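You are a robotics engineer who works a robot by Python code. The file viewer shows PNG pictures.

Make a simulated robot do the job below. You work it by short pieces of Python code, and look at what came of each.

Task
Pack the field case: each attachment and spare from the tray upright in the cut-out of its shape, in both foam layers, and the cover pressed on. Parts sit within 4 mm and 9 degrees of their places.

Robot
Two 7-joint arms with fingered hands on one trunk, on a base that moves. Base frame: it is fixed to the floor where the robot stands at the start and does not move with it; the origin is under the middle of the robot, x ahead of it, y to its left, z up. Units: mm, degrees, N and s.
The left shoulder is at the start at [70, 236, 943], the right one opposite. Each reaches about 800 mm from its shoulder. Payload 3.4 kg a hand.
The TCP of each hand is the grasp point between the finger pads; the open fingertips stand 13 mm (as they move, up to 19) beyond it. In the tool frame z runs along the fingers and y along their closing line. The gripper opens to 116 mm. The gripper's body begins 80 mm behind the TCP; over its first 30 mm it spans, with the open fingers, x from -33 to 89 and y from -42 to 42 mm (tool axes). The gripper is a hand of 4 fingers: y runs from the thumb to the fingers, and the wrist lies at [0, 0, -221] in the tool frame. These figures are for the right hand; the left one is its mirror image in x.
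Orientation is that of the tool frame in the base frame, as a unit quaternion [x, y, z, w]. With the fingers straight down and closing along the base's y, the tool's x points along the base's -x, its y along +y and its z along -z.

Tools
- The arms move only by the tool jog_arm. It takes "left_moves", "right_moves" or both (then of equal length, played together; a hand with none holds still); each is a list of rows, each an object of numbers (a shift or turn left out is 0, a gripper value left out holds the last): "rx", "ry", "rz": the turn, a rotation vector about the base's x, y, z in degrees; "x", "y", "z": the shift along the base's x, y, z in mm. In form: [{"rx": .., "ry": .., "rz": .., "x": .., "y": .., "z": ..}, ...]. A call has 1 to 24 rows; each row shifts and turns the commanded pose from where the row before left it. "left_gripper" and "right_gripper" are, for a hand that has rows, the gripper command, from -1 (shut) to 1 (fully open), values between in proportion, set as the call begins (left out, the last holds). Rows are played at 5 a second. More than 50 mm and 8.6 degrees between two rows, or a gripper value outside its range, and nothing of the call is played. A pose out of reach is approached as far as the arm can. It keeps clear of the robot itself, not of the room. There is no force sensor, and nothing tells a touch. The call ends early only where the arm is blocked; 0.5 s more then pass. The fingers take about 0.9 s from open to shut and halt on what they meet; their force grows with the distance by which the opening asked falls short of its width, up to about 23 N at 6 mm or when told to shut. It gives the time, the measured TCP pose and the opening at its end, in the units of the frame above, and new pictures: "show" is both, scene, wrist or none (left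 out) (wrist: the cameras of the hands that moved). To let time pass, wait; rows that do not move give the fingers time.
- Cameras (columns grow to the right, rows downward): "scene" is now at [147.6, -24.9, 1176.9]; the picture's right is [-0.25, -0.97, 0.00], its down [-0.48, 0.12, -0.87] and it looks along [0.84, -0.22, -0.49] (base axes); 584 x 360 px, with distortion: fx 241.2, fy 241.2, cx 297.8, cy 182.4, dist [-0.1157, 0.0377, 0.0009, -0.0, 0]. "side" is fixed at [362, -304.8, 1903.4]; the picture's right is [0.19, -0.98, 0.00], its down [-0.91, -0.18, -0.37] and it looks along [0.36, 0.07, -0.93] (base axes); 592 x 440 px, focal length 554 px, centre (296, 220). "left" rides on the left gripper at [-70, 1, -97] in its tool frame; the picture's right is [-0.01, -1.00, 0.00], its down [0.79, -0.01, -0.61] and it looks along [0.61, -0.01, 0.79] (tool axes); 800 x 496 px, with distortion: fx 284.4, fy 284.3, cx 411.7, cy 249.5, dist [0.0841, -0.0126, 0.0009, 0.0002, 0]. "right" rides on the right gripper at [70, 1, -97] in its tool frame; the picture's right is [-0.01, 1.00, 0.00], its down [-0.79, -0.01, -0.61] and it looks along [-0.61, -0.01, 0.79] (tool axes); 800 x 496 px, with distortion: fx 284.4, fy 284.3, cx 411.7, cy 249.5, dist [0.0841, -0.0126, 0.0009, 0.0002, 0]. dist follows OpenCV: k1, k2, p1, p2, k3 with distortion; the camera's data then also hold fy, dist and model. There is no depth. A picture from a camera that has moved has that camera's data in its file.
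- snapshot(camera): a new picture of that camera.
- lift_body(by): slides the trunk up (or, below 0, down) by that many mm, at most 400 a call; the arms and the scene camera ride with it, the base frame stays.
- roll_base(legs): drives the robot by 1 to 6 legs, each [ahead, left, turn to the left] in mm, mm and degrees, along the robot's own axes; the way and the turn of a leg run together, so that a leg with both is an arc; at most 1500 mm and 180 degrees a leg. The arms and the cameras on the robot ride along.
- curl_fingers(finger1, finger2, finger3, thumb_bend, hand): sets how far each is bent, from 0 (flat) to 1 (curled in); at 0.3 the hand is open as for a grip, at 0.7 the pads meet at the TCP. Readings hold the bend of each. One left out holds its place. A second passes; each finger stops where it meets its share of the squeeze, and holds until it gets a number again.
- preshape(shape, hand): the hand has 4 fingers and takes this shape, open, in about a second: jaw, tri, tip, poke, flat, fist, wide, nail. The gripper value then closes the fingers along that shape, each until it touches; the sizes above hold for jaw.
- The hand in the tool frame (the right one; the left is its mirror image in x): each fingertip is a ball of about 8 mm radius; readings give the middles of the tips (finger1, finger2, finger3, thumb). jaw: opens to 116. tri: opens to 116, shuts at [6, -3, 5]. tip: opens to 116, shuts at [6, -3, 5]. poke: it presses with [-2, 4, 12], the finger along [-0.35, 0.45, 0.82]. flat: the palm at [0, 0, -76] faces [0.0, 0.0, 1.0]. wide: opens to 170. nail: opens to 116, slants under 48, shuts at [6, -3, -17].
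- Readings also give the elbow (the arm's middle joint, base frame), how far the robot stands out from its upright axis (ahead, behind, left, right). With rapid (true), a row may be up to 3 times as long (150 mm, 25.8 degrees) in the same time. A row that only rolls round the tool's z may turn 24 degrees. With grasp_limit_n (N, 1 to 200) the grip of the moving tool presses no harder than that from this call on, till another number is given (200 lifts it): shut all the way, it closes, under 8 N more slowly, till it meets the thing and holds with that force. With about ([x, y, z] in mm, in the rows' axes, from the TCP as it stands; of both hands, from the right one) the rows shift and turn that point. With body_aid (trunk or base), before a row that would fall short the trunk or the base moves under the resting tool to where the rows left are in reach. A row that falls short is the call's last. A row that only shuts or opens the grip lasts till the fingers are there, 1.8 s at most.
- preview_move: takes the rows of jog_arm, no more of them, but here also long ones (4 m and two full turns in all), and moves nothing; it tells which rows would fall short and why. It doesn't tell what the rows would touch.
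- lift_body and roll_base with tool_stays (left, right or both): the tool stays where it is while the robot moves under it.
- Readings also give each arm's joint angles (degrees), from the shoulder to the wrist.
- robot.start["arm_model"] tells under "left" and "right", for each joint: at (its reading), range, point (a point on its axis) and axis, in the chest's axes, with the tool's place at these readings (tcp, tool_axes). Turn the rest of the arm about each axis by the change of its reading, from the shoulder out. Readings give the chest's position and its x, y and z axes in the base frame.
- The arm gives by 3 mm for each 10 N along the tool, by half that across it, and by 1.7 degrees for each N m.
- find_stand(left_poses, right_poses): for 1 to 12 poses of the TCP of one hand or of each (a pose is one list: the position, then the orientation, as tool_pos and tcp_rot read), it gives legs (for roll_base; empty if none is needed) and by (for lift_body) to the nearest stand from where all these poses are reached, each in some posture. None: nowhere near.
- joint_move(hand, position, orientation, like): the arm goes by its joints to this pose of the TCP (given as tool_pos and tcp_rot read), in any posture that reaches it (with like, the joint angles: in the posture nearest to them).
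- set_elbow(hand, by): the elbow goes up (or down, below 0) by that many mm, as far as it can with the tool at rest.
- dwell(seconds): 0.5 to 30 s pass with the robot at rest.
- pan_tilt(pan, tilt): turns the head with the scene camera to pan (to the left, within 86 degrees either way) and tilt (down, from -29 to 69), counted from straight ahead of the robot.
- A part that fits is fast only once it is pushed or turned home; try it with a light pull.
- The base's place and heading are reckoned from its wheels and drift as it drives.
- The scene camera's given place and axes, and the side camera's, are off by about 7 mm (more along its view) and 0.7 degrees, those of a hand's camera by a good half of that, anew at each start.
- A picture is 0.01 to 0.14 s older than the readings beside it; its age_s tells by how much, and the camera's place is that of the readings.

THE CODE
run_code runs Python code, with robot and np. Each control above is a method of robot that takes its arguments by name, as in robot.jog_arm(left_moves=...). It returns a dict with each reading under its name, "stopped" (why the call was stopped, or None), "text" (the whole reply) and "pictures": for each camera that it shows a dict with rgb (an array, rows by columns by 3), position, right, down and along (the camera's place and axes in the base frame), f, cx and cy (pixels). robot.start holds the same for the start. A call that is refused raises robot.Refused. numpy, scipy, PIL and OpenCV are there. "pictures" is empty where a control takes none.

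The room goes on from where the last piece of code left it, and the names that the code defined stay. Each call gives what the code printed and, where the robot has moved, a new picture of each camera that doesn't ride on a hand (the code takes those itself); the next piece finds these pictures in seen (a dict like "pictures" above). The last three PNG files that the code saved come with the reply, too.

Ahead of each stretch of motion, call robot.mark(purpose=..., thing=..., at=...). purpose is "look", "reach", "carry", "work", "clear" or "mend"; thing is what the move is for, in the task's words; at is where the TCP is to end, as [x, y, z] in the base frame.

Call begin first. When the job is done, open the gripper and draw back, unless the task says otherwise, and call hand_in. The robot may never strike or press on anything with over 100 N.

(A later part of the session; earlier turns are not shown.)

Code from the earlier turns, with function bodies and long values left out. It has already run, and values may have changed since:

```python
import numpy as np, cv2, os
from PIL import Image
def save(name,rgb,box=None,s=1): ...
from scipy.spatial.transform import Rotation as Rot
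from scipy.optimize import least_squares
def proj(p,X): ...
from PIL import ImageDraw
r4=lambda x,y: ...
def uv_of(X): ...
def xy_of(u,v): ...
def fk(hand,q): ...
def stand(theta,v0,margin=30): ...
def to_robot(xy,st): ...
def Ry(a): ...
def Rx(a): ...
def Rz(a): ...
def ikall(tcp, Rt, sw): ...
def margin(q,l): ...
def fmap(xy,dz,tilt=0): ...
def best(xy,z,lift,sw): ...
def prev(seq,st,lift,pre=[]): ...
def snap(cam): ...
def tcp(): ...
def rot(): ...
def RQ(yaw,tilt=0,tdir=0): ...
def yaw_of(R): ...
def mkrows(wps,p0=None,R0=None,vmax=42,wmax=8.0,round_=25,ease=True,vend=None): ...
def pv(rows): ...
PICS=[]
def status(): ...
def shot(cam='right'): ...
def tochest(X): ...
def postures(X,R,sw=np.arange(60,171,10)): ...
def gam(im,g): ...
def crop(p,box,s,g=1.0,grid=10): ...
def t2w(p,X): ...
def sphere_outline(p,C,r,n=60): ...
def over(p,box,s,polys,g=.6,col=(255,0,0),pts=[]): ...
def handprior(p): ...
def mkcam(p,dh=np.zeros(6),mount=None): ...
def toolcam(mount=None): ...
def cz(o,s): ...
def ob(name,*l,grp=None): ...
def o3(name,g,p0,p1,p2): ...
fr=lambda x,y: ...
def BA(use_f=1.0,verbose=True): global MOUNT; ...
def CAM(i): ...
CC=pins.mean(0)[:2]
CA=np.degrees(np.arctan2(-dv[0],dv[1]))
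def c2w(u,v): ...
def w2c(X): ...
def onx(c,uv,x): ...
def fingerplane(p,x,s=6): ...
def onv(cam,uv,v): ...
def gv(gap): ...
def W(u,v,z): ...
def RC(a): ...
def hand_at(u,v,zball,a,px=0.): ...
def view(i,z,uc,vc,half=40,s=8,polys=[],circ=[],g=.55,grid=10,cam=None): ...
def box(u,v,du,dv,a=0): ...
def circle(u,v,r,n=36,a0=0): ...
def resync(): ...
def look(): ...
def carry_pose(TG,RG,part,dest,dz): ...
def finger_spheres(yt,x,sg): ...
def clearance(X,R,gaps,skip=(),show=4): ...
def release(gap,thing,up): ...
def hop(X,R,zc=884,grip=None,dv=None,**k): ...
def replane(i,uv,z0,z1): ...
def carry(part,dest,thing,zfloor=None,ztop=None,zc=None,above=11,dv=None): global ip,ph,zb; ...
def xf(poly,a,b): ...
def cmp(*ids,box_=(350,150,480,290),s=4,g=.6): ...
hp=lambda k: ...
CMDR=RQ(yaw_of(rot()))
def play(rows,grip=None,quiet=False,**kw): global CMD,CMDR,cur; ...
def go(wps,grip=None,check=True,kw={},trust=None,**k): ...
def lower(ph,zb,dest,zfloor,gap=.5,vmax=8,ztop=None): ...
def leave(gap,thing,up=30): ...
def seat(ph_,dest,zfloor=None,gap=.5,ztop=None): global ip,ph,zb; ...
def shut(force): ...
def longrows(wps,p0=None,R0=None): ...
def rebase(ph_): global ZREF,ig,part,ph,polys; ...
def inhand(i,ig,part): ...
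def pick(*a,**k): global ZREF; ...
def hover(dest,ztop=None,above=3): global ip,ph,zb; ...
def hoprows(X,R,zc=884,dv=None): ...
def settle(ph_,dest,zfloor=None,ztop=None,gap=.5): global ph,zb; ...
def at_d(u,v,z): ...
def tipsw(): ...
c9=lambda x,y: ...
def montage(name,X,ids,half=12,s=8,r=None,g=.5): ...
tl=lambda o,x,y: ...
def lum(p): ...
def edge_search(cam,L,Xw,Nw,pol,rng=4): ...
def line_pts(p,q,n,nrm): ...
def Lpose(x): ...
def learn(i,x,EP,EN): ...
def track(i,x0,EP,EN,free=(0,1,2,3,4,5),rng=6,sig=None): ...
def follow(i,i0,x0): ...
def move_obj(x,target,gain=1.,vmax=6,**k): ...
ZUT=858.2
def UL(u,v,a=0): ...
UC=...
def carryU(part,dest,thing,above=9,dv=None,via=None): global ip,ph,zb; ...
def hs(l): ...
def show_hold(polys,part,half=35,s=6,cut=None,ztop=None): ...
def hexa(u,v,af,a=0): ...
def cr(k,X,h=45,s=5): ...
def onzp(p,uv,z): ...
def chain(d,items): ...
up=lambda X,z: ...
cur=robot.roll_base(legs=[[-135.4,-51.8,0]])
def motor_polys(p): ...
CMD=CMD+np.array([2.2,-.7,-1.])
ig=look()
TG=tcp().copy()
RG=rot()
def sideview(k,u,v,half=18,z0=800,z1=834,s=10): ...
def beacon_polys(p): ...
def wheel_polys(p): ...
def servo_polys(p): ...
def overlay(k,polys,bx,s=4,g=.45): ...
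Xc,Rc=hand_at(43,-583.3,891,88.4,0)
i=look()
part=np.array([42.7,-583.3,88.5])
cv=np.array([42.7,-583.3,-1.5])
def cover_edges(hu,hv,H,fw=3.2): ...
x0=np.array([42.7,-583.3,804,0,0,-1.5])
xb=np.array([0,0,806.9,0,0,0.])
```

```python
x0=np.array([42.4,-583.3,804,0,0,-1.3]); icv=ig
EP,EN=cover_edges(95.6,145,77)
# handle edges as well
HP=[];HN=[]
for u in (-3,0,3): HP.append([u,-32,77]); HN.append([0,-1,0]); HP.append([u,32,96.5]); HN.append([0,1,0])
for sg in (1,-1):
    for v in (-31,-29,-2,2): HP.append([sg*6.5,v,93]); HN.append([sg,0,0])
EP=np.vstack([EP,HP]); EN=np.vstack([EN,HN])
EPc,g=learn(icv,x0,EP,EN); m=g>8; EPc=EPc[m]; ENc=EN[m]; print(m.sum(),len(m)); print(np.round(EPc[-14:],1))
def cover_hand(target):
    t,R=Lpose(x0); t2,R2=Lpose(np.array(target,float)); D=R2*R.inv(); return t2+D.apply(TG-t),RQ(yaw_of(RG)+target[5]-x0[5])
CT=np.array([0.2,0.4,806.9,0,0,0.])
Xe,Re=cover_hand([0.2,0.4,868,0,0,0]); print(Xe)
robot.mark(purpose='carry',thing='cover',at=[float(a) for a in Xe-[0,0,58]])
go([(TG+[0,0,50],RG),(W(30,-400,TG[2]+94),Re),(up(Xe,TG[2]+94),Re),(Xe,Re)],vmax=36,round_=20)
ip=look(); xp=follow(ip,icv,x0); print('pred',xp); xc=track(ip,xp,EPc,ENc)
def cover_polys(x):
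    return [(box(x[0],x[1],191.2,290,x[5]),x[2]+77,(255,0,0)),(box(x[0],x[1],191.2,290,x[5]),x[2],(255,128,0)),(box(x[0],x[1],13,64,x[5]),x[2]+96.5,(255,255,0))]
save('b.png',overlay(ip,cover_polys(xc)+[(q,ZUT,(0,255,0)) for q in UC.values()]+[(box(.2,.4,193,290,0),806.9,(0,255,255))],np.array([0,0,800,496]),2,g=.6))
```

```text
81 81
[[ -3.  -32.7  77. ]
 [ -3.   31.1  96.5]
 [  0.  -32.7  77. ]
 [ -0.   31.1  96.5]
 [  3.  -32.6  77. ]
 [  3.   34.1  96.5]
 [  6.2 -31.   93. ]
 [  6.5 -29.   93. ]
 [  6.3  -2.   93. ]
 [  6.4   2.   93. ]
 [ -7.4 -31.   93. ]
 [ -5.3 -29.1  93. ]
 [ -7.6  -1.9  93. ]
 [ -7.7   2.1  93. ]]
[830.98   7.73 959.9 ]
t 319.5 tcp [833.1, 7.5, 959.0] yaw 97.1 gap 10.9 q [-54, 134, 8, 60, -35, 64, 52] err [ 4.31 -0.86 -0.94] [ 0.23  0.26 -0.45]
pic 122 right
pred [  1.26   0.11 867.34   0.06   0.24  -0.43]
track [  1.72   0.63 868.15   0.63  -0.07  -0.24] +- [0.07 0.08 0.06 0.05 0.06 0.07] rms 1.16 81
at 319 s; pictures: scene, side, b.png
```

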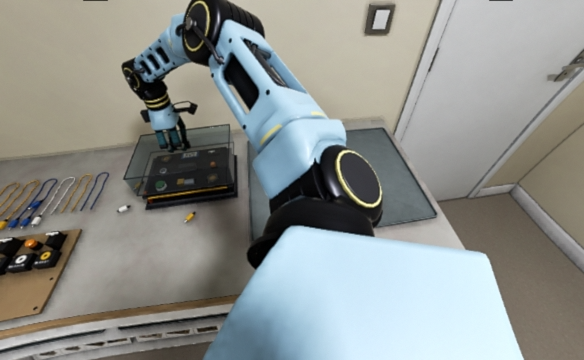

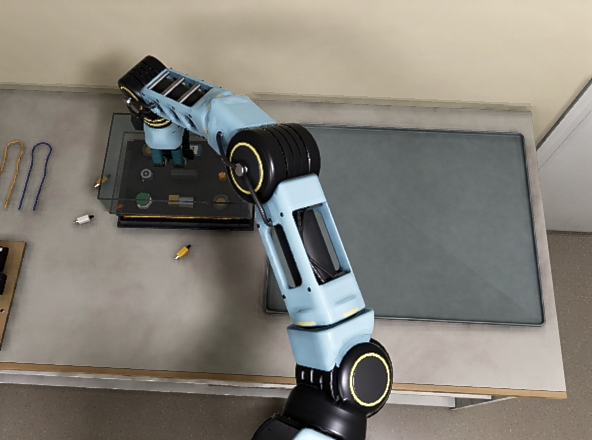

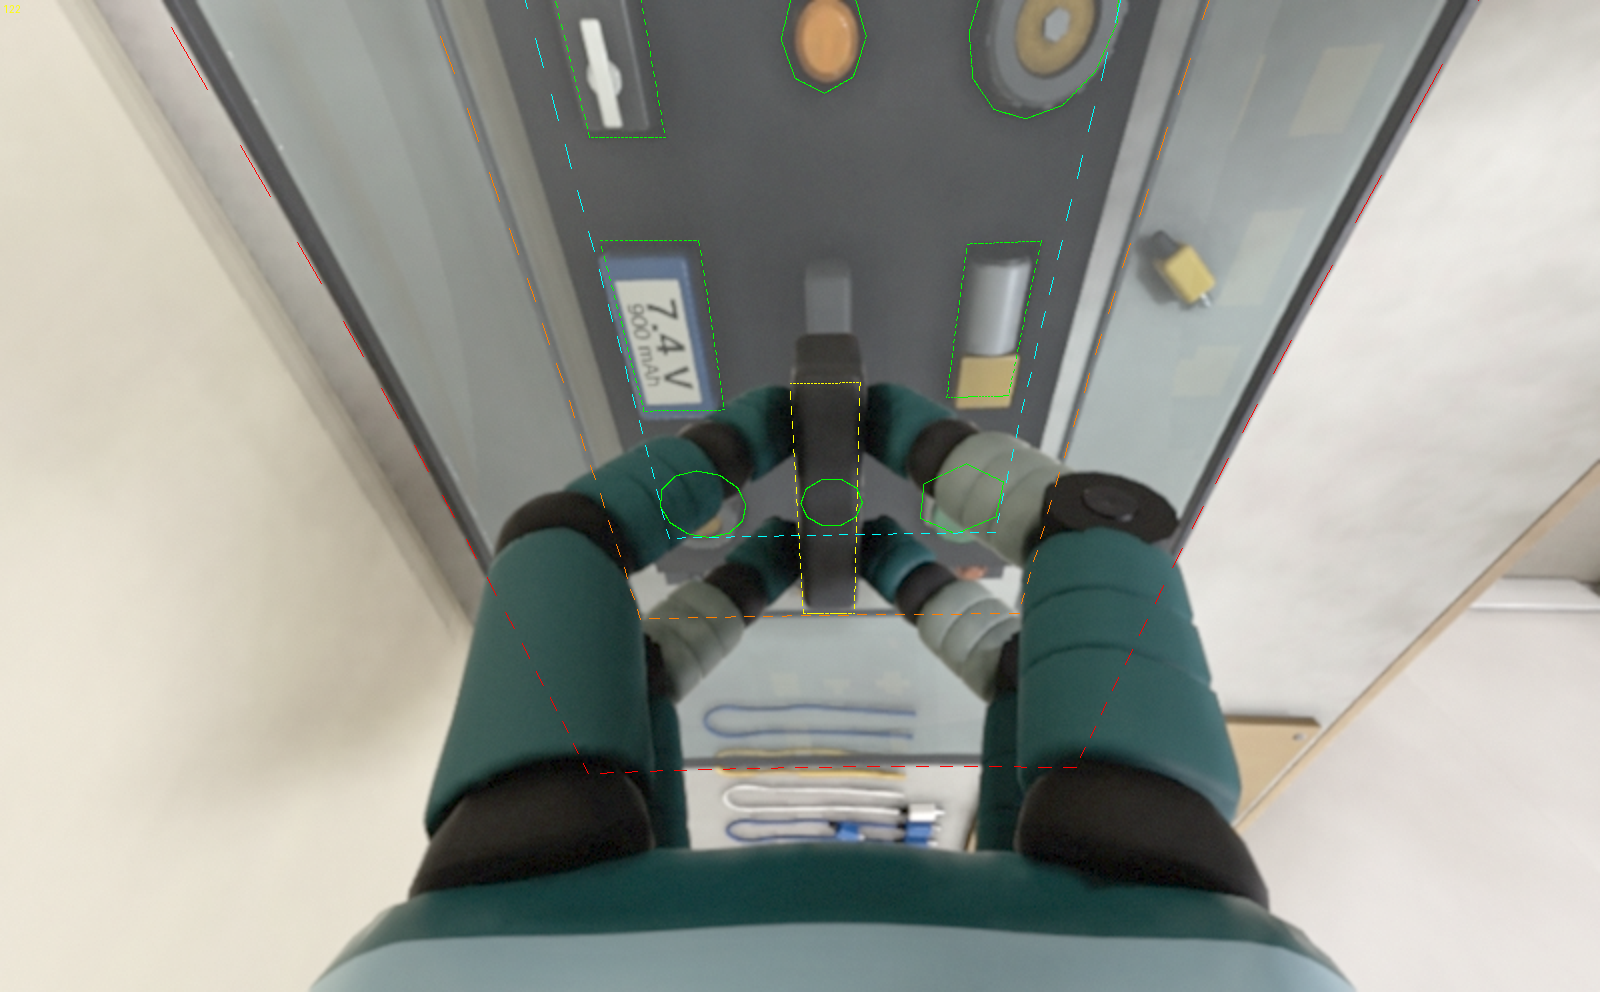

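```python
mk=(np.abs(EPc[:,0])>90)|((EPc[:,1]<-30)&(EPc[:,2]<80))
def cover_now(i):
    xp=follow(i,icv,x0); print('pred',xp)
    t,R=Lpose(xp); c=CAM(i); Xw=t+R.apply(EPc); uv,m_,g=edge_search(c,lum(PICS[i]),Xw,R.apply(ENc),np.ones(len(EPc)),3); r=((uv-proj(c,Xw))*m_).sum(1)
    for nm,m in (('+u',(EPc[:,0]>90)&(ENc[:,0]>0)),('+u in',(EPc[:,0]>90)&(ENc[:,0]<0)),('-u',(EPc[:,0]<-90)&(ENc[:,0]<0)),('-u in',(EPc[:,0]<-90)&(ENc[:,0]>0)),('+v',EPc[:,1]>140),('hend',(EPc[:,1]<-32)&(EPc[:,2]<80)&(np.abs(EPc[:,0])<9))): print(nm,np.round(r[m],1))
    return xp
xp=cover_now(ip)
def foam_check(i):
    P=np.array([[sg*87,v,0] for sg in (1,-1) for v in np.arange(-70,30,8.)],float); N=np.c_[np.sign(P[:,0]),np.zeros((len(P),2))]
    Q,g=learn(i,np.array([0,0,ZUT,0,0,0.]),P,N)
    for sg in (1,-1):
        m=(np.sign(P[:,0])==sg)&(g>8)
        if m.sum()>3: c_=np.polyfit(Q[m,1],Q[m,0],1); print('foam',sg,m.sum(),'u at v=0 %.2f slope %.2f'%(c_[1],np.degrees(c_[0])))
foam_check(ip); foam_check(70)
save('a.png',hs([view(ip,872,0,-20,(85,75),4,[(box(58.6,.9,27.5,57,0),871.5,(255,0,0)),(motor_polys([-57.3,-.2,90])[0][0],871.4,(255,0,0)),(box(.3,.8,14,50,0),879.5,(255,0,0)),(circle(-58.3,-80.3,9.7),869.5,(255,0,0)),(circle(0,-79.3,8),870,(255,0,0))],grid=20)]))
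```

```text
pred [  1.26   0.11 867.34   0.06   0.24  -0.43]
+u [2.3 2.3 2.2 2.2 2.1 2.2 2.3 2.  2.1 2.1 2.1 2.  2.  2.1]
+u in [-2.1 -2.1 -2.2 -2.2 -2.2 -2.2 -2.2 -2.2 -2.2 -2.2 -2.1 -2.2 -2.  -2.1]
-u [2.9 2.8 2.7 2.6 2.5 2.4 2.2 2.3 2.1 2.  1.7 1.7 1.5 1.4]
-u in [1.5 1.5 1.4 1.5 1.4 1.5 1.4 1.4 1.5 1.5 1.5 1.5 1.5 1.5]
+v [ 0.3 -0.   0.   2.9  2.9  2.9  2.8  2.6  2.7  2.5  0.6]
hend [0.2 0.2 0.2]
foam 1 13 u at v=0 87.74 slope -0.09
foam -1 13 u at v=0 -87.45 slope -0.21
foam 1 13 u at v=0 87.61 slope -0.14
foam -1 13 u at v=0 -86.78 slope -0.20
at 319 s; pictures: a.png
```

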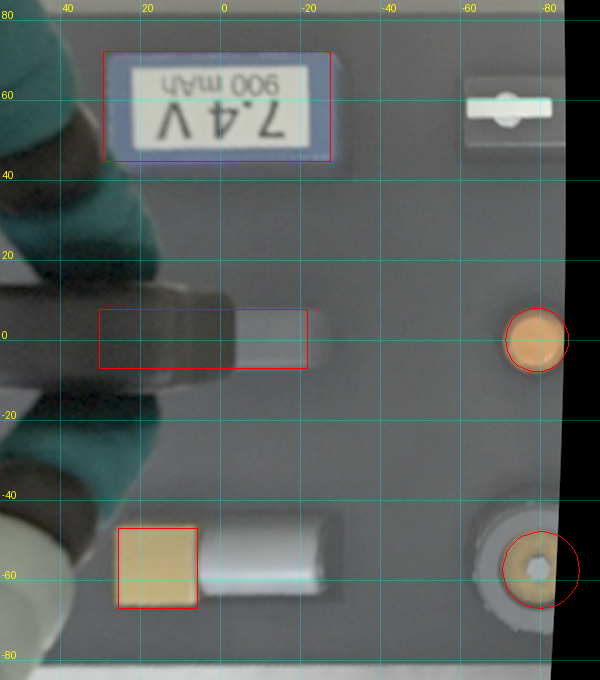

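```python
hend=(EPc[:,1]<-32)&(EPc[:,2]<80)&(np.abs(EPc[:,0])<9)
rel=(EPc[:,0]>90)|((EPc[:,0]<-90)&(ENc[:,0]>0))|hend|((EPc[:,1]>140)&(EPc[:,0]<-22))
hs_=(np.abs(EPc[:,0])<9)&(np.abs(ENc[:,0])>0)&(EPc[:,1]<-20)
xc=track(ip,xp,EPc[rel],ENc[rel],free=(0,2,4,5),rng=4)
xc2=track(ip,xp,EPc[rel|hs_],ENc[rel|hs_],rng=4)
# the same with the cover only allowed to roll about the grip line and to slip
c=CAM(ip); L=lum(PICS[ip]); t,R=Lpose(xp); Xw=t+R.apply(EPc[rel]); uv,m_,g=edge_search(c,L,Xw,R.apply(ENc[rel]),np.ones(rel.sum()),4)
def gp(y):
    piv=np.array([0,0,88.]); D=Rot.from_euler('xyz',[y[0],y[1],y[2]],degrees=True); return lambda P:t+R.apply(D.apply(P-piv)+piv+[y[3],0,y[4]])
s=least_squares(lambda y:np.r_[((proj(c,gp(y)(EPc[rel]))-uv)*m_).sum(1)/.3,y/[1,2,.3,.3,1]],np.zeros(5)); print(s.x,np.std(s.fun[:-5])*.3)
B=gp(s.x)(np.array([[0,0,0.],[95,0,0],[-95,0,0],[0,145,0],[0,-145,0]])); print(np.c_[w2c(B),B[:,2]])
save('a.png',hs([crop(PICS[k],(370,150,460,320),4,g=.6) for k in (icv,ip)]))
```

```text
track [  2.18   0.11 867.52   0.06   0.02  -0.66] +- [0.04 0.03 0.24 0.05] rms 0.13 48
track [  2.18   0.01 867.56   0.11  -0.3   -0.65] +- [0.04 0.09 0.04 0.04 0.1  0.05] rms 0.29 52
[ 0.03 -0.47 -0.22  0.2   0.2 ] 0.13631832169510083
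[[   2.18    0.14  867.53]
 [  97.17   -0.93  867.91]
 [ -92.81    1.22  867.16]
 [   3.82  145.13  867.76]
 [   0.54 -144.85  867.31]]
at 319 s; pictures: a.png
```

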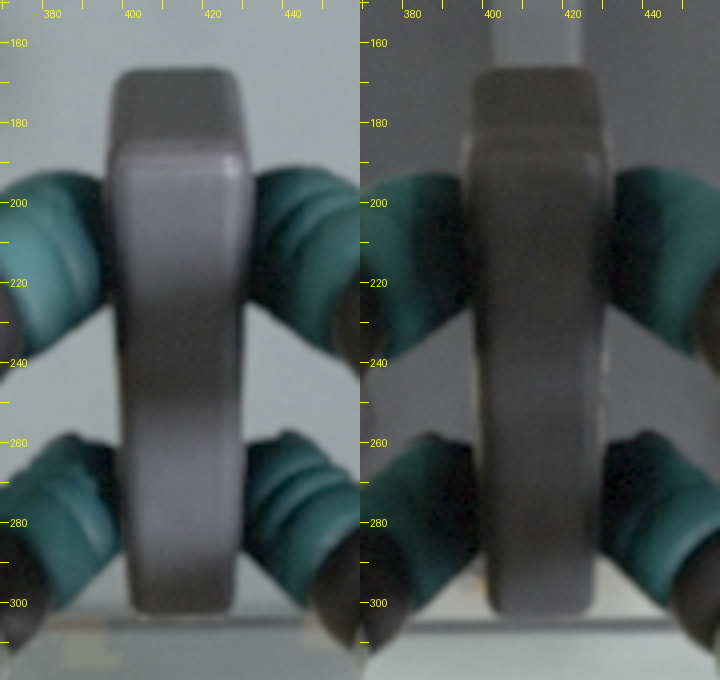

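```python
def cover_fit(i):
    xp=follow(i,icv,x0); c=CAM(i); L=lum(PICS[i]); t,R=Lpose(xp); y=np.zeros(5)
    def gp(y):
        piv=np.array([0,0,88.]); D=Rot.from_euler('xyz',y[:3],degrees=True); return lambda P:t+R.apply(D.apply(P-piv)+piv+[y[3],0,y[4]])
    for it in range(3):
        uv,m_,g=edge_search(c,L,gp(y)(EPc[rel]),R.apply(ENc[rel]),np.ones(rel.sum()),5 if it==0 else 2.5); ok=g>6
        s=least_squares(lambda y:np.r_[((proj(c,gp(y)(EPc[rel]))-uv)*m_).sum(1)[ok]/.3,y/[1,2,.5,.4,3]],y,loss='soft_l1'); y=s.x
    B=gp(y)(np.zeros((1,3)))[0]; e=(Rot.from_euler('z',-CA,degrees=True)*R*Rot.from_euler('xyz',y[:3],degrees=True)).as_euler('xyz',degrees=True)
    x=np.r_[w2c(B),B[2],e]; print('cover',x,'slip',y,'rms %.2f'%(np.std(s.fun[:-5])*.3),ok.sum()); return x
def hand_for(x,target):
    t,R=Lpose(x); t2,R2=Lpose(np.array(target,float)); D=R2*R.inv(); return t2+D.apply(tcp()-t),D*CMDR
xc=cover_fit(ip)
X1,R1=hand_for(xc,[0.2,0.4,862,0,0,0.1]); X2,_=hand_for(xc,[0.2,0.4,823,0,0,0.1])
go([(X1,R1),(X2,R1)],vmax=12,round_=3,trust=.6)
ip=look(); xc=cover_fit(ip); foam_check(ip)
save('b.png',overlay(ip,cover_polys(xc)+[(q,ZUT,(0,255,0)) for q in UC.values()],np.array([0,0,800,496]),2,g=.6))
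```

```text
cover [  2.18   0.11 867.53   0.07  -0.14  -0.65] slip [ 0.01 -0.38 -0.22  0.33  0.19] rms 0.13 48
t 321.0 tcp [829.9, 7.4, 913.7] yaw 98.0 gap 10.9 q [-61, 134, 10, 58, -34, 60, 50] err [ 2.39 -1.04 -1.46] [ 0.15  0.12 -0.23]
pic 123 right
cover [ -1.08   0.55 822.27   0.05   0.11   0.49] slip [ 0.09 -0.13 -0.08  0.26  0.31] rms 0.36 48
foam 1 13 u at v=0 86.18 slope -0.13
foam -1 13 u at v=0 -87.68 slope -0.22
at 321 s; pictures: scene, side, b.png
```

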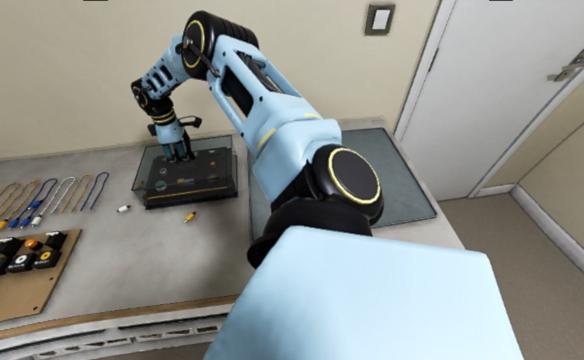

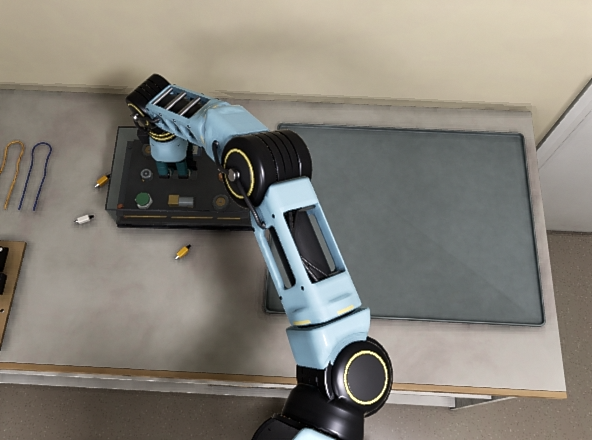

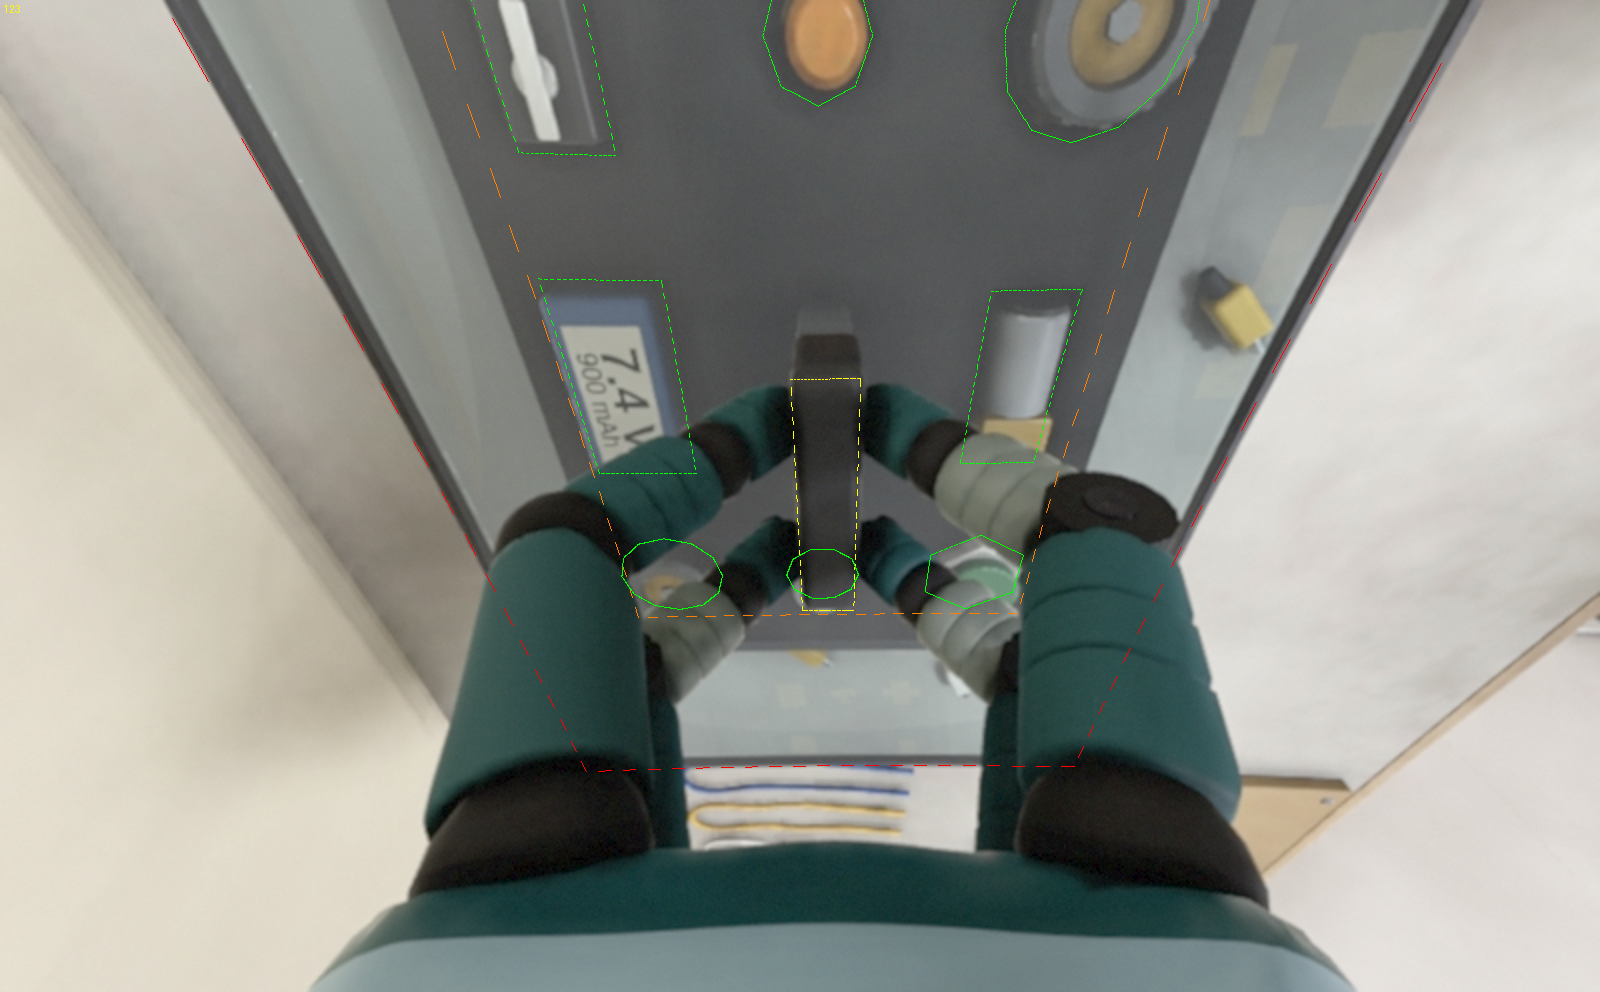

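```python
print(pv([dict(z=-10.)]*3))
robot.mark(purpose='work',thing='cover',at=[float(a) for a in tcp()-[0,0,16]])
play([dict(z=-4.,rz=-.25),dict(z=-4.),dict(z=-4.),dict(z=-4.)])
ip=look(); xc=cover_fit(ip); foam_check(ip); print(tipsw())
sd=robot.snapshot(camera='side'); sd=sd['pictures']['side'] if 'pictures' in sd else sd
sc=robot.snapshot(camera='scene'); sc=sc['pictures']['scene'] if 'pictures' in sc else sc
save('a.png',hs([crop(sd,(95,115,275,240),4,g=.6),crop(sc,(125,130,250,220),5.55,g=.6)]))
```

```text
every row is in reach
t 322.1 tcp [830.2, 8.5, 901.8] yaw 97.9 gap 11.0 q [-63, 134, 10, 58, -34, 58, 50] err [2.69 0.06 2.64] [ 0.47  0.14 -0.14]
pic 124 right
cover [ -0.55   1.94 810.25   0.53  -0.14  -0.07] slip [ 0.31 -0.31 -0.48  0.18  0.46] rms 0.08 48
foam 1 13 u at v=0 87.53 slope -0.10
foam -1 13 u at v=0 -88.20 slope -0.19
[[-14.0, -17.8, 897.1], [-12.6, 20.0, 897.9], [10.8, 21.1, 898.1], [10.1, -18.0, 897.7]]
at 322 s; pictures: scene, side, a.png
```

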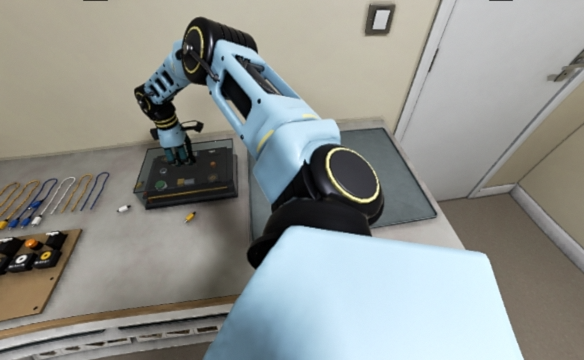

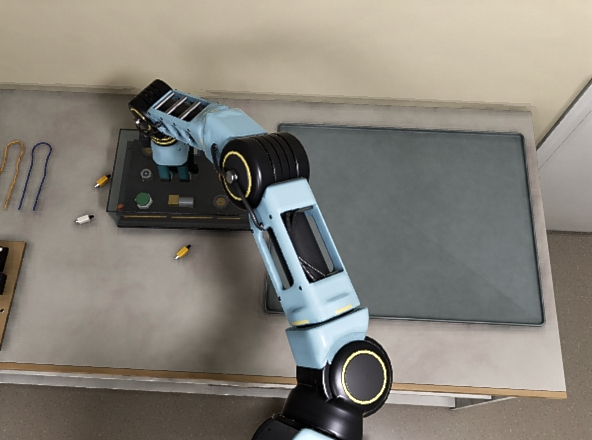

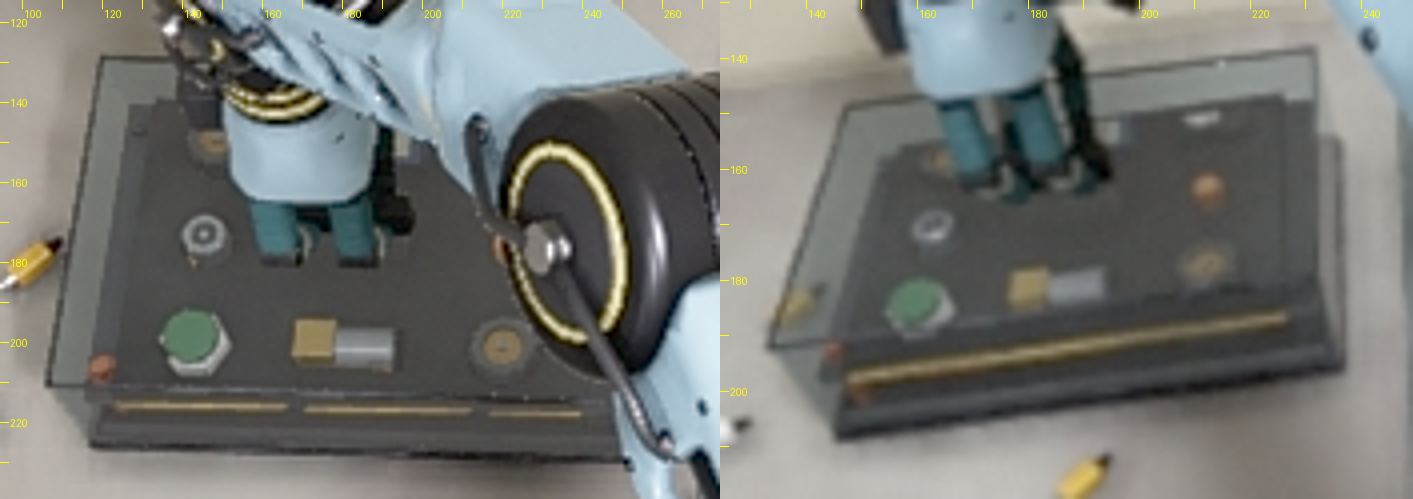

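```python
play([dict(z=-3.),dict(z=-3.),dict(z=0.)])
ip=look(); xc=cover_fit(ip); foam_check(ip); print(tipsw())
```

```text
t 323.0 tcp [829.9, 9.8, 899.9] yaw 97.9 gap 11.4 q [-65, 135, 11, 56, -33, 58, 50] err [2.39 1.36 6.74] [ 0.41 -0.11 -0.14]
pic 125 right
cover [  0.03   2.59 808.01  -0.07  -0.21  -0.12] slip [-0.22 -0.11 -0.42  0.23  0.87] rms 0.13 48
foam 1 13 u at v=0 87.07 slope -0.04
foam -1 13 u at v=0 -87.92 slope -0.24
[[-12.1, -15.9, 894.5], [-12.1, 21.6, 895.1], [11.3, 22.7, 895.5], [10.4, -16.4, 895.2]]
at 323 s; pictures: scene, side
```

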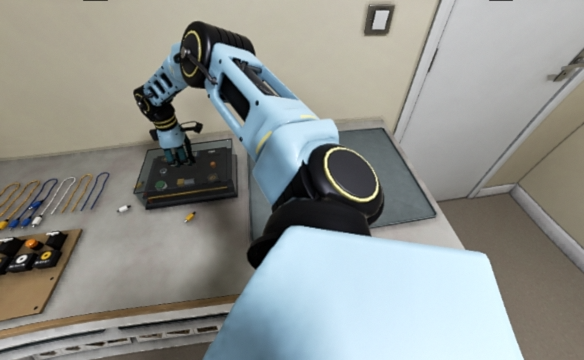

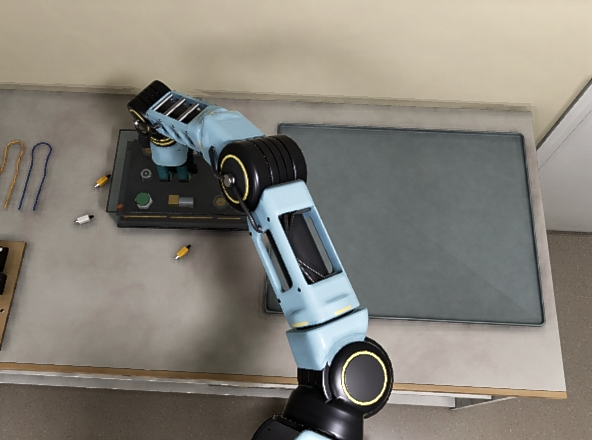

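```python
print(pv([dict(z=-5.)]))
d=c2w(0,-1.2)-c2w(0,0)
play([dict(z=-2.5,x=float(d[0]),y=float(d[1])),dict(z=-2.5),dict(z=0.),dict(z=0.)])
ip=look(); xc=cover_fit(ip); foam_check(ip); print(tipsw())
save('a.png',hs([view(k,872,0,-20,(85,75),3.6,[(box(58.6,.9,27.5,57,0),871.5,(255,0,0)),(motor_polys([-57.3,-.2,90])[0][0],871.4,(255,0,0)),(circle(-58.3,-80.3,9.7),869.5,(255,0,0)),(circle(0,-79.3,8),870,(255,0,0))],grid=20) for k in (123,ip)]))
```

```text
every row is in reach
t 323.9 tcp [829.8, 9.6, 899.5] yaw 97.9 gap 12.3 q [-65, 135, 11, 56, -33, 58, 49] err [ 2.13  2.35 11.34] [ 0.42 -0.27 -0.14]
pic 126 right
cover [  0.01   2.35 807.96  -0.08  -0.21  -0.11] slip [-0.27  0.02 -0.4   0.37  1.24] rms 0.09 48
foam 1 13 u at v=0 87.02 slope -0.07
foam -1 12 u at v=0 -87.87 slope -0.16
[[-11.7, -16.0, 895.5], [-12.3, 21.4, 894.7], [11.1, 22.4, 895.1], [10.8, -15.5, 895.0]]
at 324 s; pictures: scene, side, a.png
```

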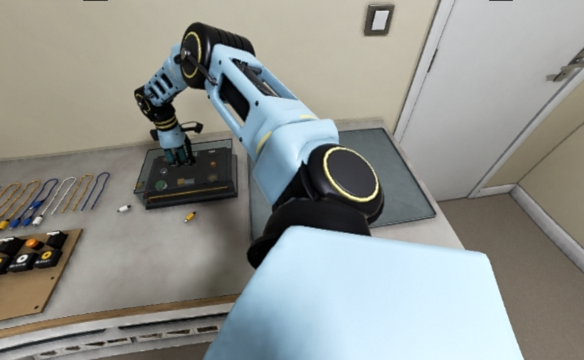

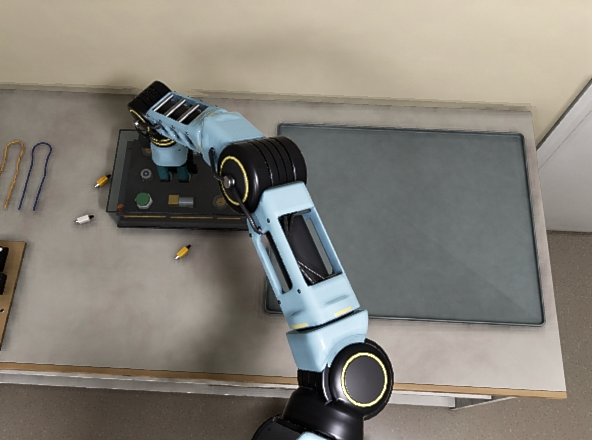

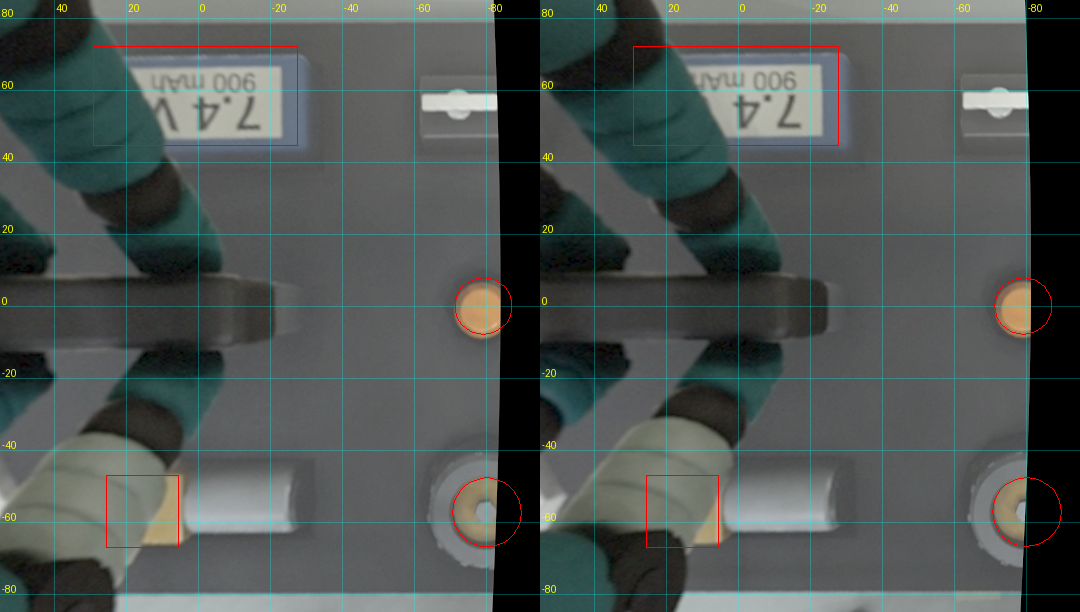

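```python
print(CMD)
play([dict(z=6.),dict(z=6.),dict(z=3.),dict(z=1.8),dict(z=0.)])
ip=look(); xc=cover_fit(ip); foam_check(ip); print(tipsw(),CMD)
```

```text
[827.67   7.25 888.16]
t 325.5 tcp [830.5, 5.6, 904.1] yaw 98.0 gap 12.2 q [-62, 134, 10, 58, -34, 58, 50] err [ 2.83 -1.65 -0.86] [-0.01  0.11 -0.06]
pic 127 right
cover [ -0.82  -1.37 812.41   0.1    0.2    0.05] slip [ 0.32 -0.1  -0.38  0.47  0.55] rms 0.09 48
foam 1 13 u at v=0 86.52 slope -0.28
foam -1 12 u at v=0 -88.42 slope -0.28
[[-13.6, -20.1, 900.2], [-12.6, 17.4, 899.8], [10.8, 18.5, 900.0], [10.5, -19.4, 900.1]] [827.67   7.25 904.96]
at 325 s; pictures: scene, side
```

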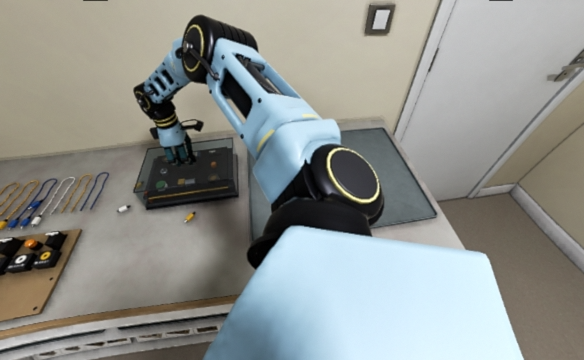

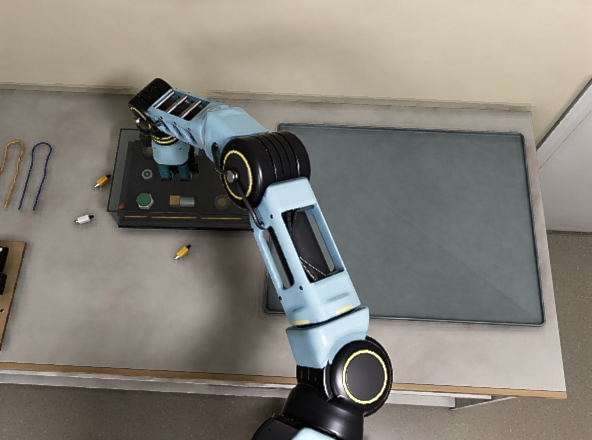

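```python
def relreg(k,k0=122):
    out=[]
    for (u,v,z,hu,hv) in [(57.5,-68,875.5,8,10),(58,-15,871.5,14,12),(-57.5,-20,868,13,8),(0,-74,872,11,5),(-58,-70,869,14,7)]:
        A=cv2.cvtColor(view(k0,z,u,v,(hu,hv),8,grid=0),cv2.COLOR_RGB2GRAY).astype(np.float32); B=cv2.cvtColor(view(k,z,u,v,(hu+5,hv+5),8,grid=0),cv2.COLOR_RGB2GRAY).astype(np.float32)
        r=cv2.matchTemplate(B,A,cv2.TM_CCOEFF_NORMED); _,mx,_,lc=cv2.minMaxLoc(r); out.append((round(5-lc[1]/8,1),round(5-lc[0]/8,1),round(mx,2)))
    return out
for k in (123,124,125,126,127): print(k,relreg(k))
s2=robot.snapshot(camera='side'); s2=s2['pictures']['side'] if 'pictures' in s2 else s2
save('a.png',hs([crop(sd,(95,115,215,240),5,g=.6),crop(s2,(95,115,215,240),5,g=.6)]))
def cornercrop(k,u,v,z,h=22,s=9):
    c=CAM(k); p=proj(c,W(u,v,z)); b=np.array([int(p[0]-h),int(p[1]-h),int(p[0]+h),int(p[1]+h)])
    I=Image.fromarray(crop(PICS[k],tuple(b),s,g=.45,grid=10)); D=ImageDraw.Draw(I)
    for zz,col in ((800,(0,0,255)),(804,(0,255,255)),(808,(255,0,0))):
        q=(proj(c,W(u,v,zz))+.5-b[:2])*s; D.ellipse([q[0]-2,q[1]-2,q[0]+2,q[1]+2],fill=col)
    D.text((30,30),str(k),fill=(255,255,0)); return np.array(I)
save('b.png',np.vstack([hs([cornercrop(k,96,-145,806) for k in (7,42,43,40)]),hs([cornercrop(k,96,-145,806) for k in (119,108,8,117)])]))
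```

```text
Traceback (most recent call last):
  File "code160", line 7, in <module>
    for k in (123,124,125,126,127): print(k,relreg(k))
                                            ~~~~~~^^^
  File "code160", line 4, in relreg
    A=cv2.cvtColor(view(k0,z,u,v,(hu,hv),8,grid=0),cv2.COLOR_RGB2GRAY).astype(np.float32); B=cv2.cvtColor(view(k,z,u,v,(hu+5,hv+5),8,grid=0),cv2.COLOR_RGB2GRAY).astype(np.float32)
                   ~~~~^^^^^^^^^^^^^^^^^^^^^^^^^^^
  File "code32", line 12, in view
    I=Image.fromarray(rect(cam,z,uc-hu,uc+hu,vc-hv,vc+hv,s,CA,CC,grid,gamma=g)); d=ImageDraw.Draw(I)
                      ~~~~^^^^^^^^^^^^^^^^^^^^^^^^^^^^^^^^^^^^^^^^^^^^^^^^^^^^
  File "code4", line 18, in rect
    for g in np.arange(np.ceil(x0/grid)*grid,x1,grid):
                               ~~^~~~~
ZeroDivisionError: float division by zero
at 325 s; pictures: none, as the robot has not moved
```

```python
def plain(k,z,u,v,hu,hv,s=8):
    c=CAM(k); U,V=np.meshgrid(np.arange(u+hu,u-hu,-1/s),np.arange(v+hv,v-hv,-1/s),indexing='ij')
    P=CC+np.stack([U,V],-1)@Rz(CA)[:2,:2].T; X=np.concatenate([P,np.full(U.shape+(1,),z)],-1); uv=proj(c,X).astype(np.float32)
    return cv2.remap(PICS[k]['rgb'],uv[...,0],uv[...,1],cv2.INTER_CUBIC).astype(np.float32).mean(2)
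def relreg(k,k0=122):
    out=[]
    for (u,v,z,hu,hv) in [(57.5,-64,875.5,8,7),(58,-15,871.5,14,12),(-57.5,-20,868,13,8),(0,-71.5,872,11,3.5),(-58,-67,869,14,6)]:
        A=plain(k0,z,u,v,hu,hv); B=plain(k,z,u,v,hu+5,hv+5)
        r=cv2.matchTemplate(B,A,cv2.TM_CCOEFF_NORMED); _,mx,_,lc=cv2.minMaxLoc(r); out.append((round(5-lc[1]/8,1),round(5-lc[0]/8,1),round(mx,2)))
    return out
for k in (123,124,125,126,127): print(k,relreg(k))
s2=robot.snapshot(camera='side'); s2=s2['pictures']['side'] if 'pictures' in s2 else s2
save('a.png',hs([crop(sd,(95,115,215,240),5,g=.6),crop(s2,(95,115,215,240),5,g=.6)]))
def cornercrop(k,u,v,z,h=22,s=9):
    c=CAM(k); p=proj(c,W(u,v,z)); b=np.array([int(p[0]-h),int(p[1]-h),int(p[0]-h)+2*h,int(p[1]-h)+2*h])
    I=Image.fromarray(crop(PICS[k],tuple(int(a) for a in b),s,g=.45,grid=10)); D=ImageDraw.Draw(I)
    for zz,col in ((800,(0,0,255)),(804,(0,255,255)),(808,(255,0,0))):
        q=(proj(c,W(u,v,zz))+.5-b[:2])*s; D.ellipse([q[0]-2,q[1]-2,q[0]+2,q[1]+2],fill=col)
    D.text((30,30),str(k),fill=(255,255,0)); return np.array(I)
save('b.png',np.vstack([hs([cornercrop(k,96,-145,806) for k in (7,42,43,40)]),hs([cornercrop(k,96,-145,806) for k in (119,108,8,117)])]))
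```

```text
123 [(-1.8, -0.5, 0.99), (-1.6, -1.1, 0.99), (0.1, -1.0, 0.98), (-0.9, -0.5, 0.99), (-0.4, -0.5, 0.97)]
124 [(-0.9, -0.5, 0.99), (-0.8, -0.6, 0.98), (-0.1, -0.4, 0.98), (-0.6, -0.5, 0.99), (-0.6, -0.4, 0.98)]
125 [(-1.4, -0.8, 0.99), (-1.1, -1.1, 0.98), (0.1, -0.9, 0.98), (-0.8, -0.6, 0.99), (-0.4, -0.5, 0.98)]
126 [(-1.5, -0.9, 0.99), (-1.1, -1.2, 0.98), (0.1, -0.9, 0.98), (-0.8, -0.8, 0.99), (-0.4, -0.6, 0.98)]
127 [(-1.6, -3.2, 0.99), (-1.6, -3.9, 0.98), (-0.4, -3.9, 0.99), (-0.9, -3.5, 0.99), (-0.8, -3.5, 0.98)]
at 325 s; pictures: a.png, b.png
```

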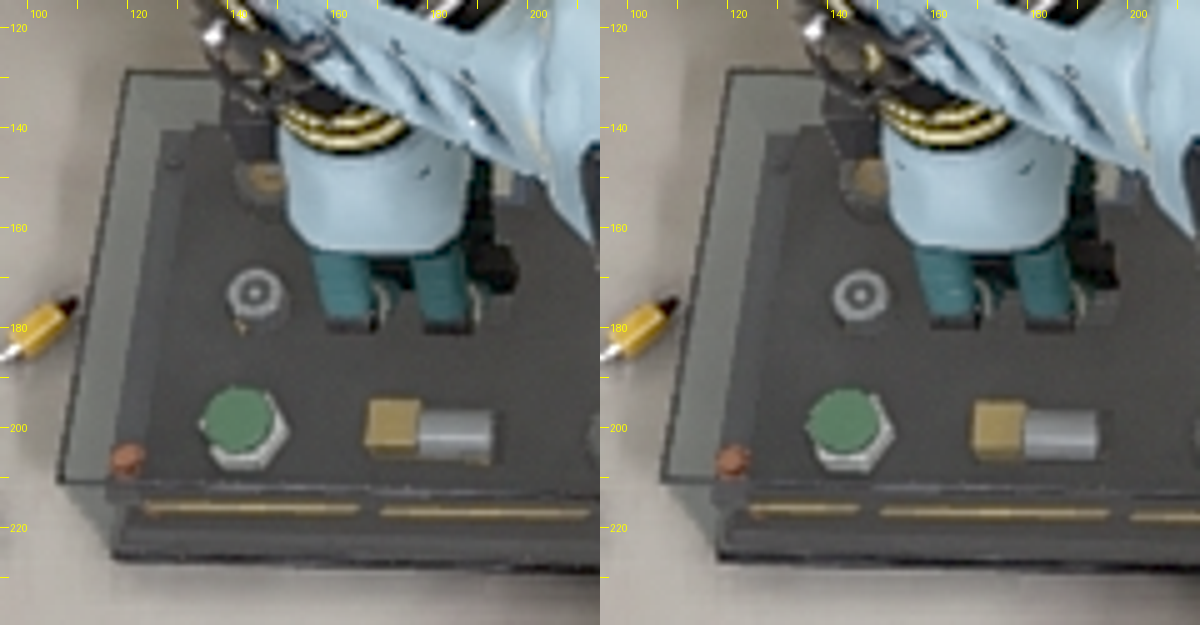

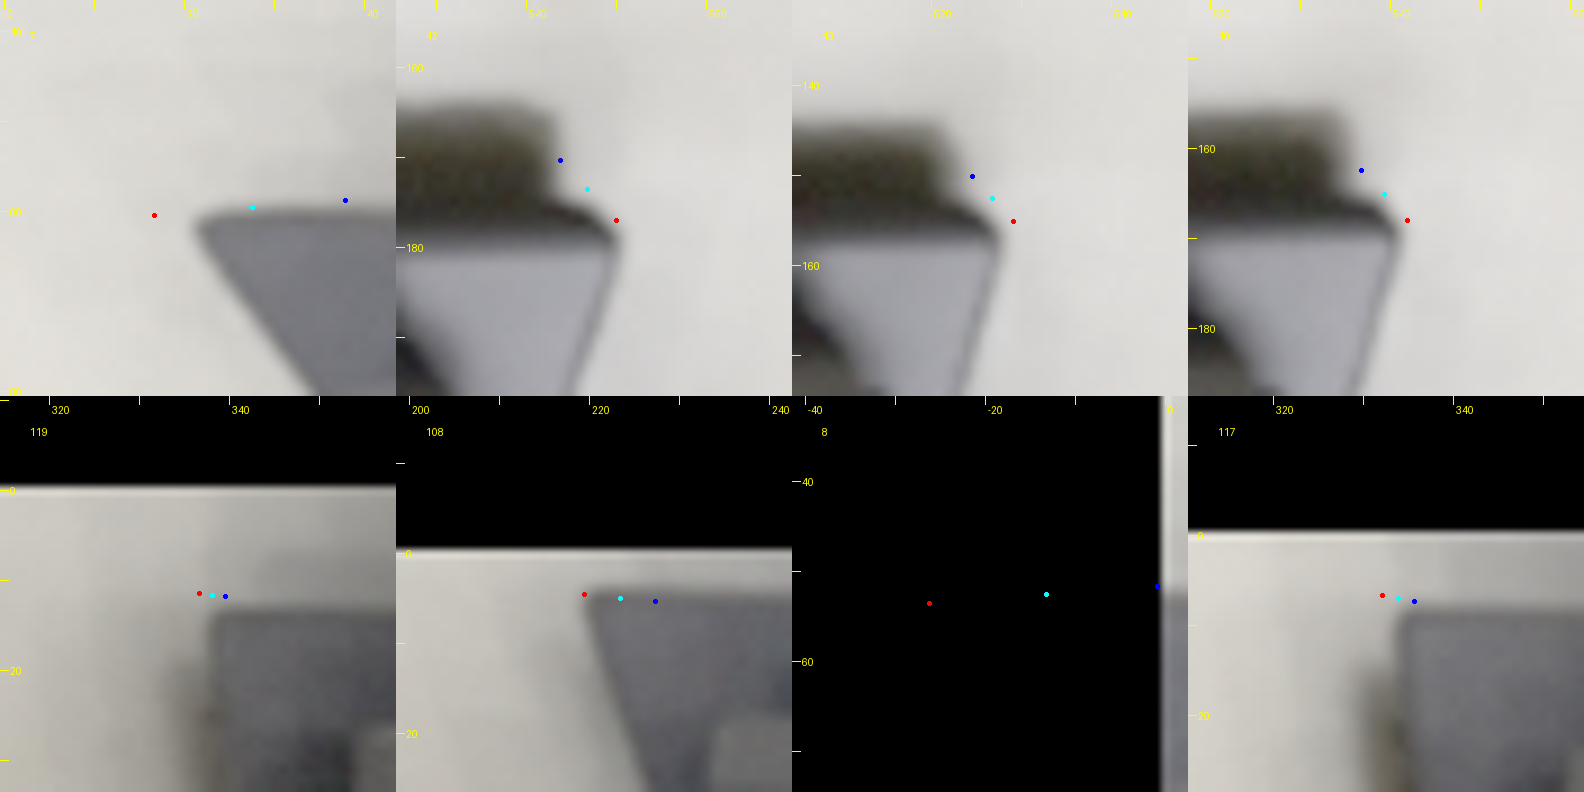

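```python
robot.mark(purpose='mend',thing='cover',at=[float(a) for a in tcp()-[0,0,5]])
d=c2w(0,-3.2)-c2w(0,0)
play([dict(x=float(d[0]/2),y=float(d[1]/2),z=-3.),dict(x=float(d[0]/2),y=float(d[1]/2),z=-3.),dict(z=-3.)])
def rel_report(i):
    x=cover_fit(i); r=np.array(relreg(i)); du=r[:,0].mean(); dv=r[:,1].mean()
    print('layer shift',du.round(2),dv.round(2),r[:,:2].tolist(),'scale cue',(r[:2,0].mean()-r[[2,4],0].mean()).round(2)); print('cover rel. case: u %.2f v %.2f z %.2f'%(x[0]-du-.2,x[1]-dv-.6,x[2])); return x
def relreg(k,k0=122):
    out=[]
    for (u,v,z,hu,hv) in [(57.5,-64,875.5,8,7),(58,-15,871.5,14,12),(-57.5,-20,868,13,8),(0,-71.5,872,11,3.5),(-58,-67,869,14,6)]:
        A=plain(k0,z,u,v,hu,hv); B=plain(k,z,u,v,hu+8,hv+8)
        r=cv2.matchTemplate(B,A,cv2.TM_CCOEFF_NORMED); _,mx,_,lc=cv2.minMaxLoc(r); out.append((round(8-lc[1]/8,1),round(8-lc[0]/8,1),round(mx,2)))
    return out
ip=look(); xc=rel_report(ip); foam_check(ip); print(tipsw(),CMD)
```

```text
t 326.5 tcp [830.7, 7.0, 899.1] yaw 97.9 gap 12.3 q [-63, 134, 10, 58, -34, 58, 50] err [2.6  2.92 3.14] [ 0.32 -0.03 -0.14]
pic 128 right
cover [ -0.33  -0.51 808.56  -0.07   0.06  -0.04] slip [-0.19 -0.04 -0.45  0.58  0.94] rms 0.19 48
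layer shift -0.92 -3.04 [[-1.4, -3.0], [-1.2, -3.2], [-0.4, -3.1], [-0.8, -3.0], [-0.8, -2.9]] scale cue -0.7
cover rel. case: u 0.39 v 1.93 z 808.56
foam 1 13 u at v=0 86.99 slope -0.13
foam -1 12 u at v=0 -88.48 slope -0.30
[[-12.2, -18.8, 895.4], [-12.4, 18.5, 895.6], [11.0, 19.6, 895.9], [10.7, -18.3, 895.8]] [828.1    4.08 895.96]
at 327 s; pictures: scene, side
```

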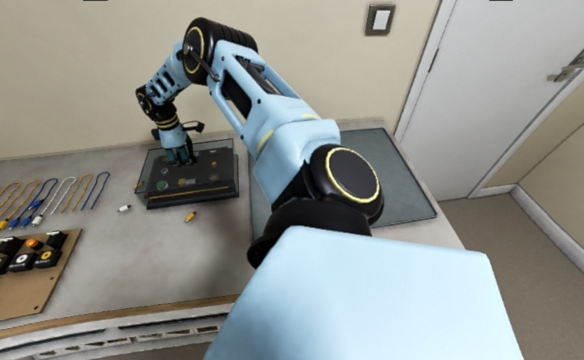

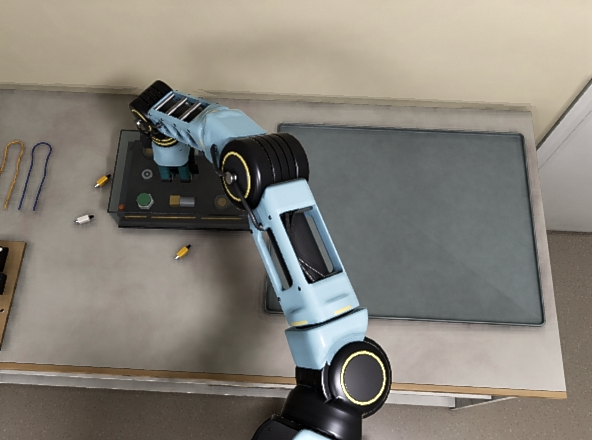

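```python
print(pv([dict(z=-10.),dict(z=-10.)]))
robot.mark(purpose='work',thing='cover',at=[float(a) for a in tcp()-[0,0,1]])
play([dict(z=-4.,y=.4),dict(z=-4.,y=.3),dict(z=-3.,y=.3),dict(z=-3.),dict(z=0.)])
ip=look(); xc=rel_report(ip); foam_check(ip); print(tipsw(),cur['right_fingertips'],CMD)
```

```text
right hand would fall short: row 2 (row 2: joint 1 at its end (1 is at the shoulder); short by 4.0 mm and 0.0 degrees; another posture of the arm reaches the last pose; with body_aid the robot looks for a place from which the rows are in reach)
t 327.8 tcp [828.9, 6.8, 898.5] yaw 97.8 gap 13.5 q [-64, 138, 3, 56, -24, 56, 46] err [ 0.8   1.72 16.54] [ 0.43 -0.43 -0.22]
pic 129 right
cover [ -0.98  -0.46 808.46  -0.11  -0.27   0.01] slip [-0.25  0.08 -0.34  0.46  1.52] rms 0.13 48
layer shift -1.56 -3.1 [[-2.0, -2.9], [-1.9, -3.4], [-1.0, -3.1], [-1.5, -3.1], [-1.4, -3.0]] scale cue -0.75
cover rel. case: u 0.38 v 2.04 z 808.46
foam 1 13 u at v=0 86.31 slope -0.19
foam -1 12 u at v=0 -88.65 slope -0.37
[[-13.2, -19.2, 896.0], [-13.2, 18.9, 896.1], [10.0, 19.7, 895.3], [9.6, -18.2, 895.2]] [[19.2, 10.8, 2.7], [-18.9, 10.8, 2.8], [-19.6, -12.4, 3.7], [18.3, -12.0, 3.6]] [828.1    5.08 881.96]
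at 328 s; pictures: scene, side
```

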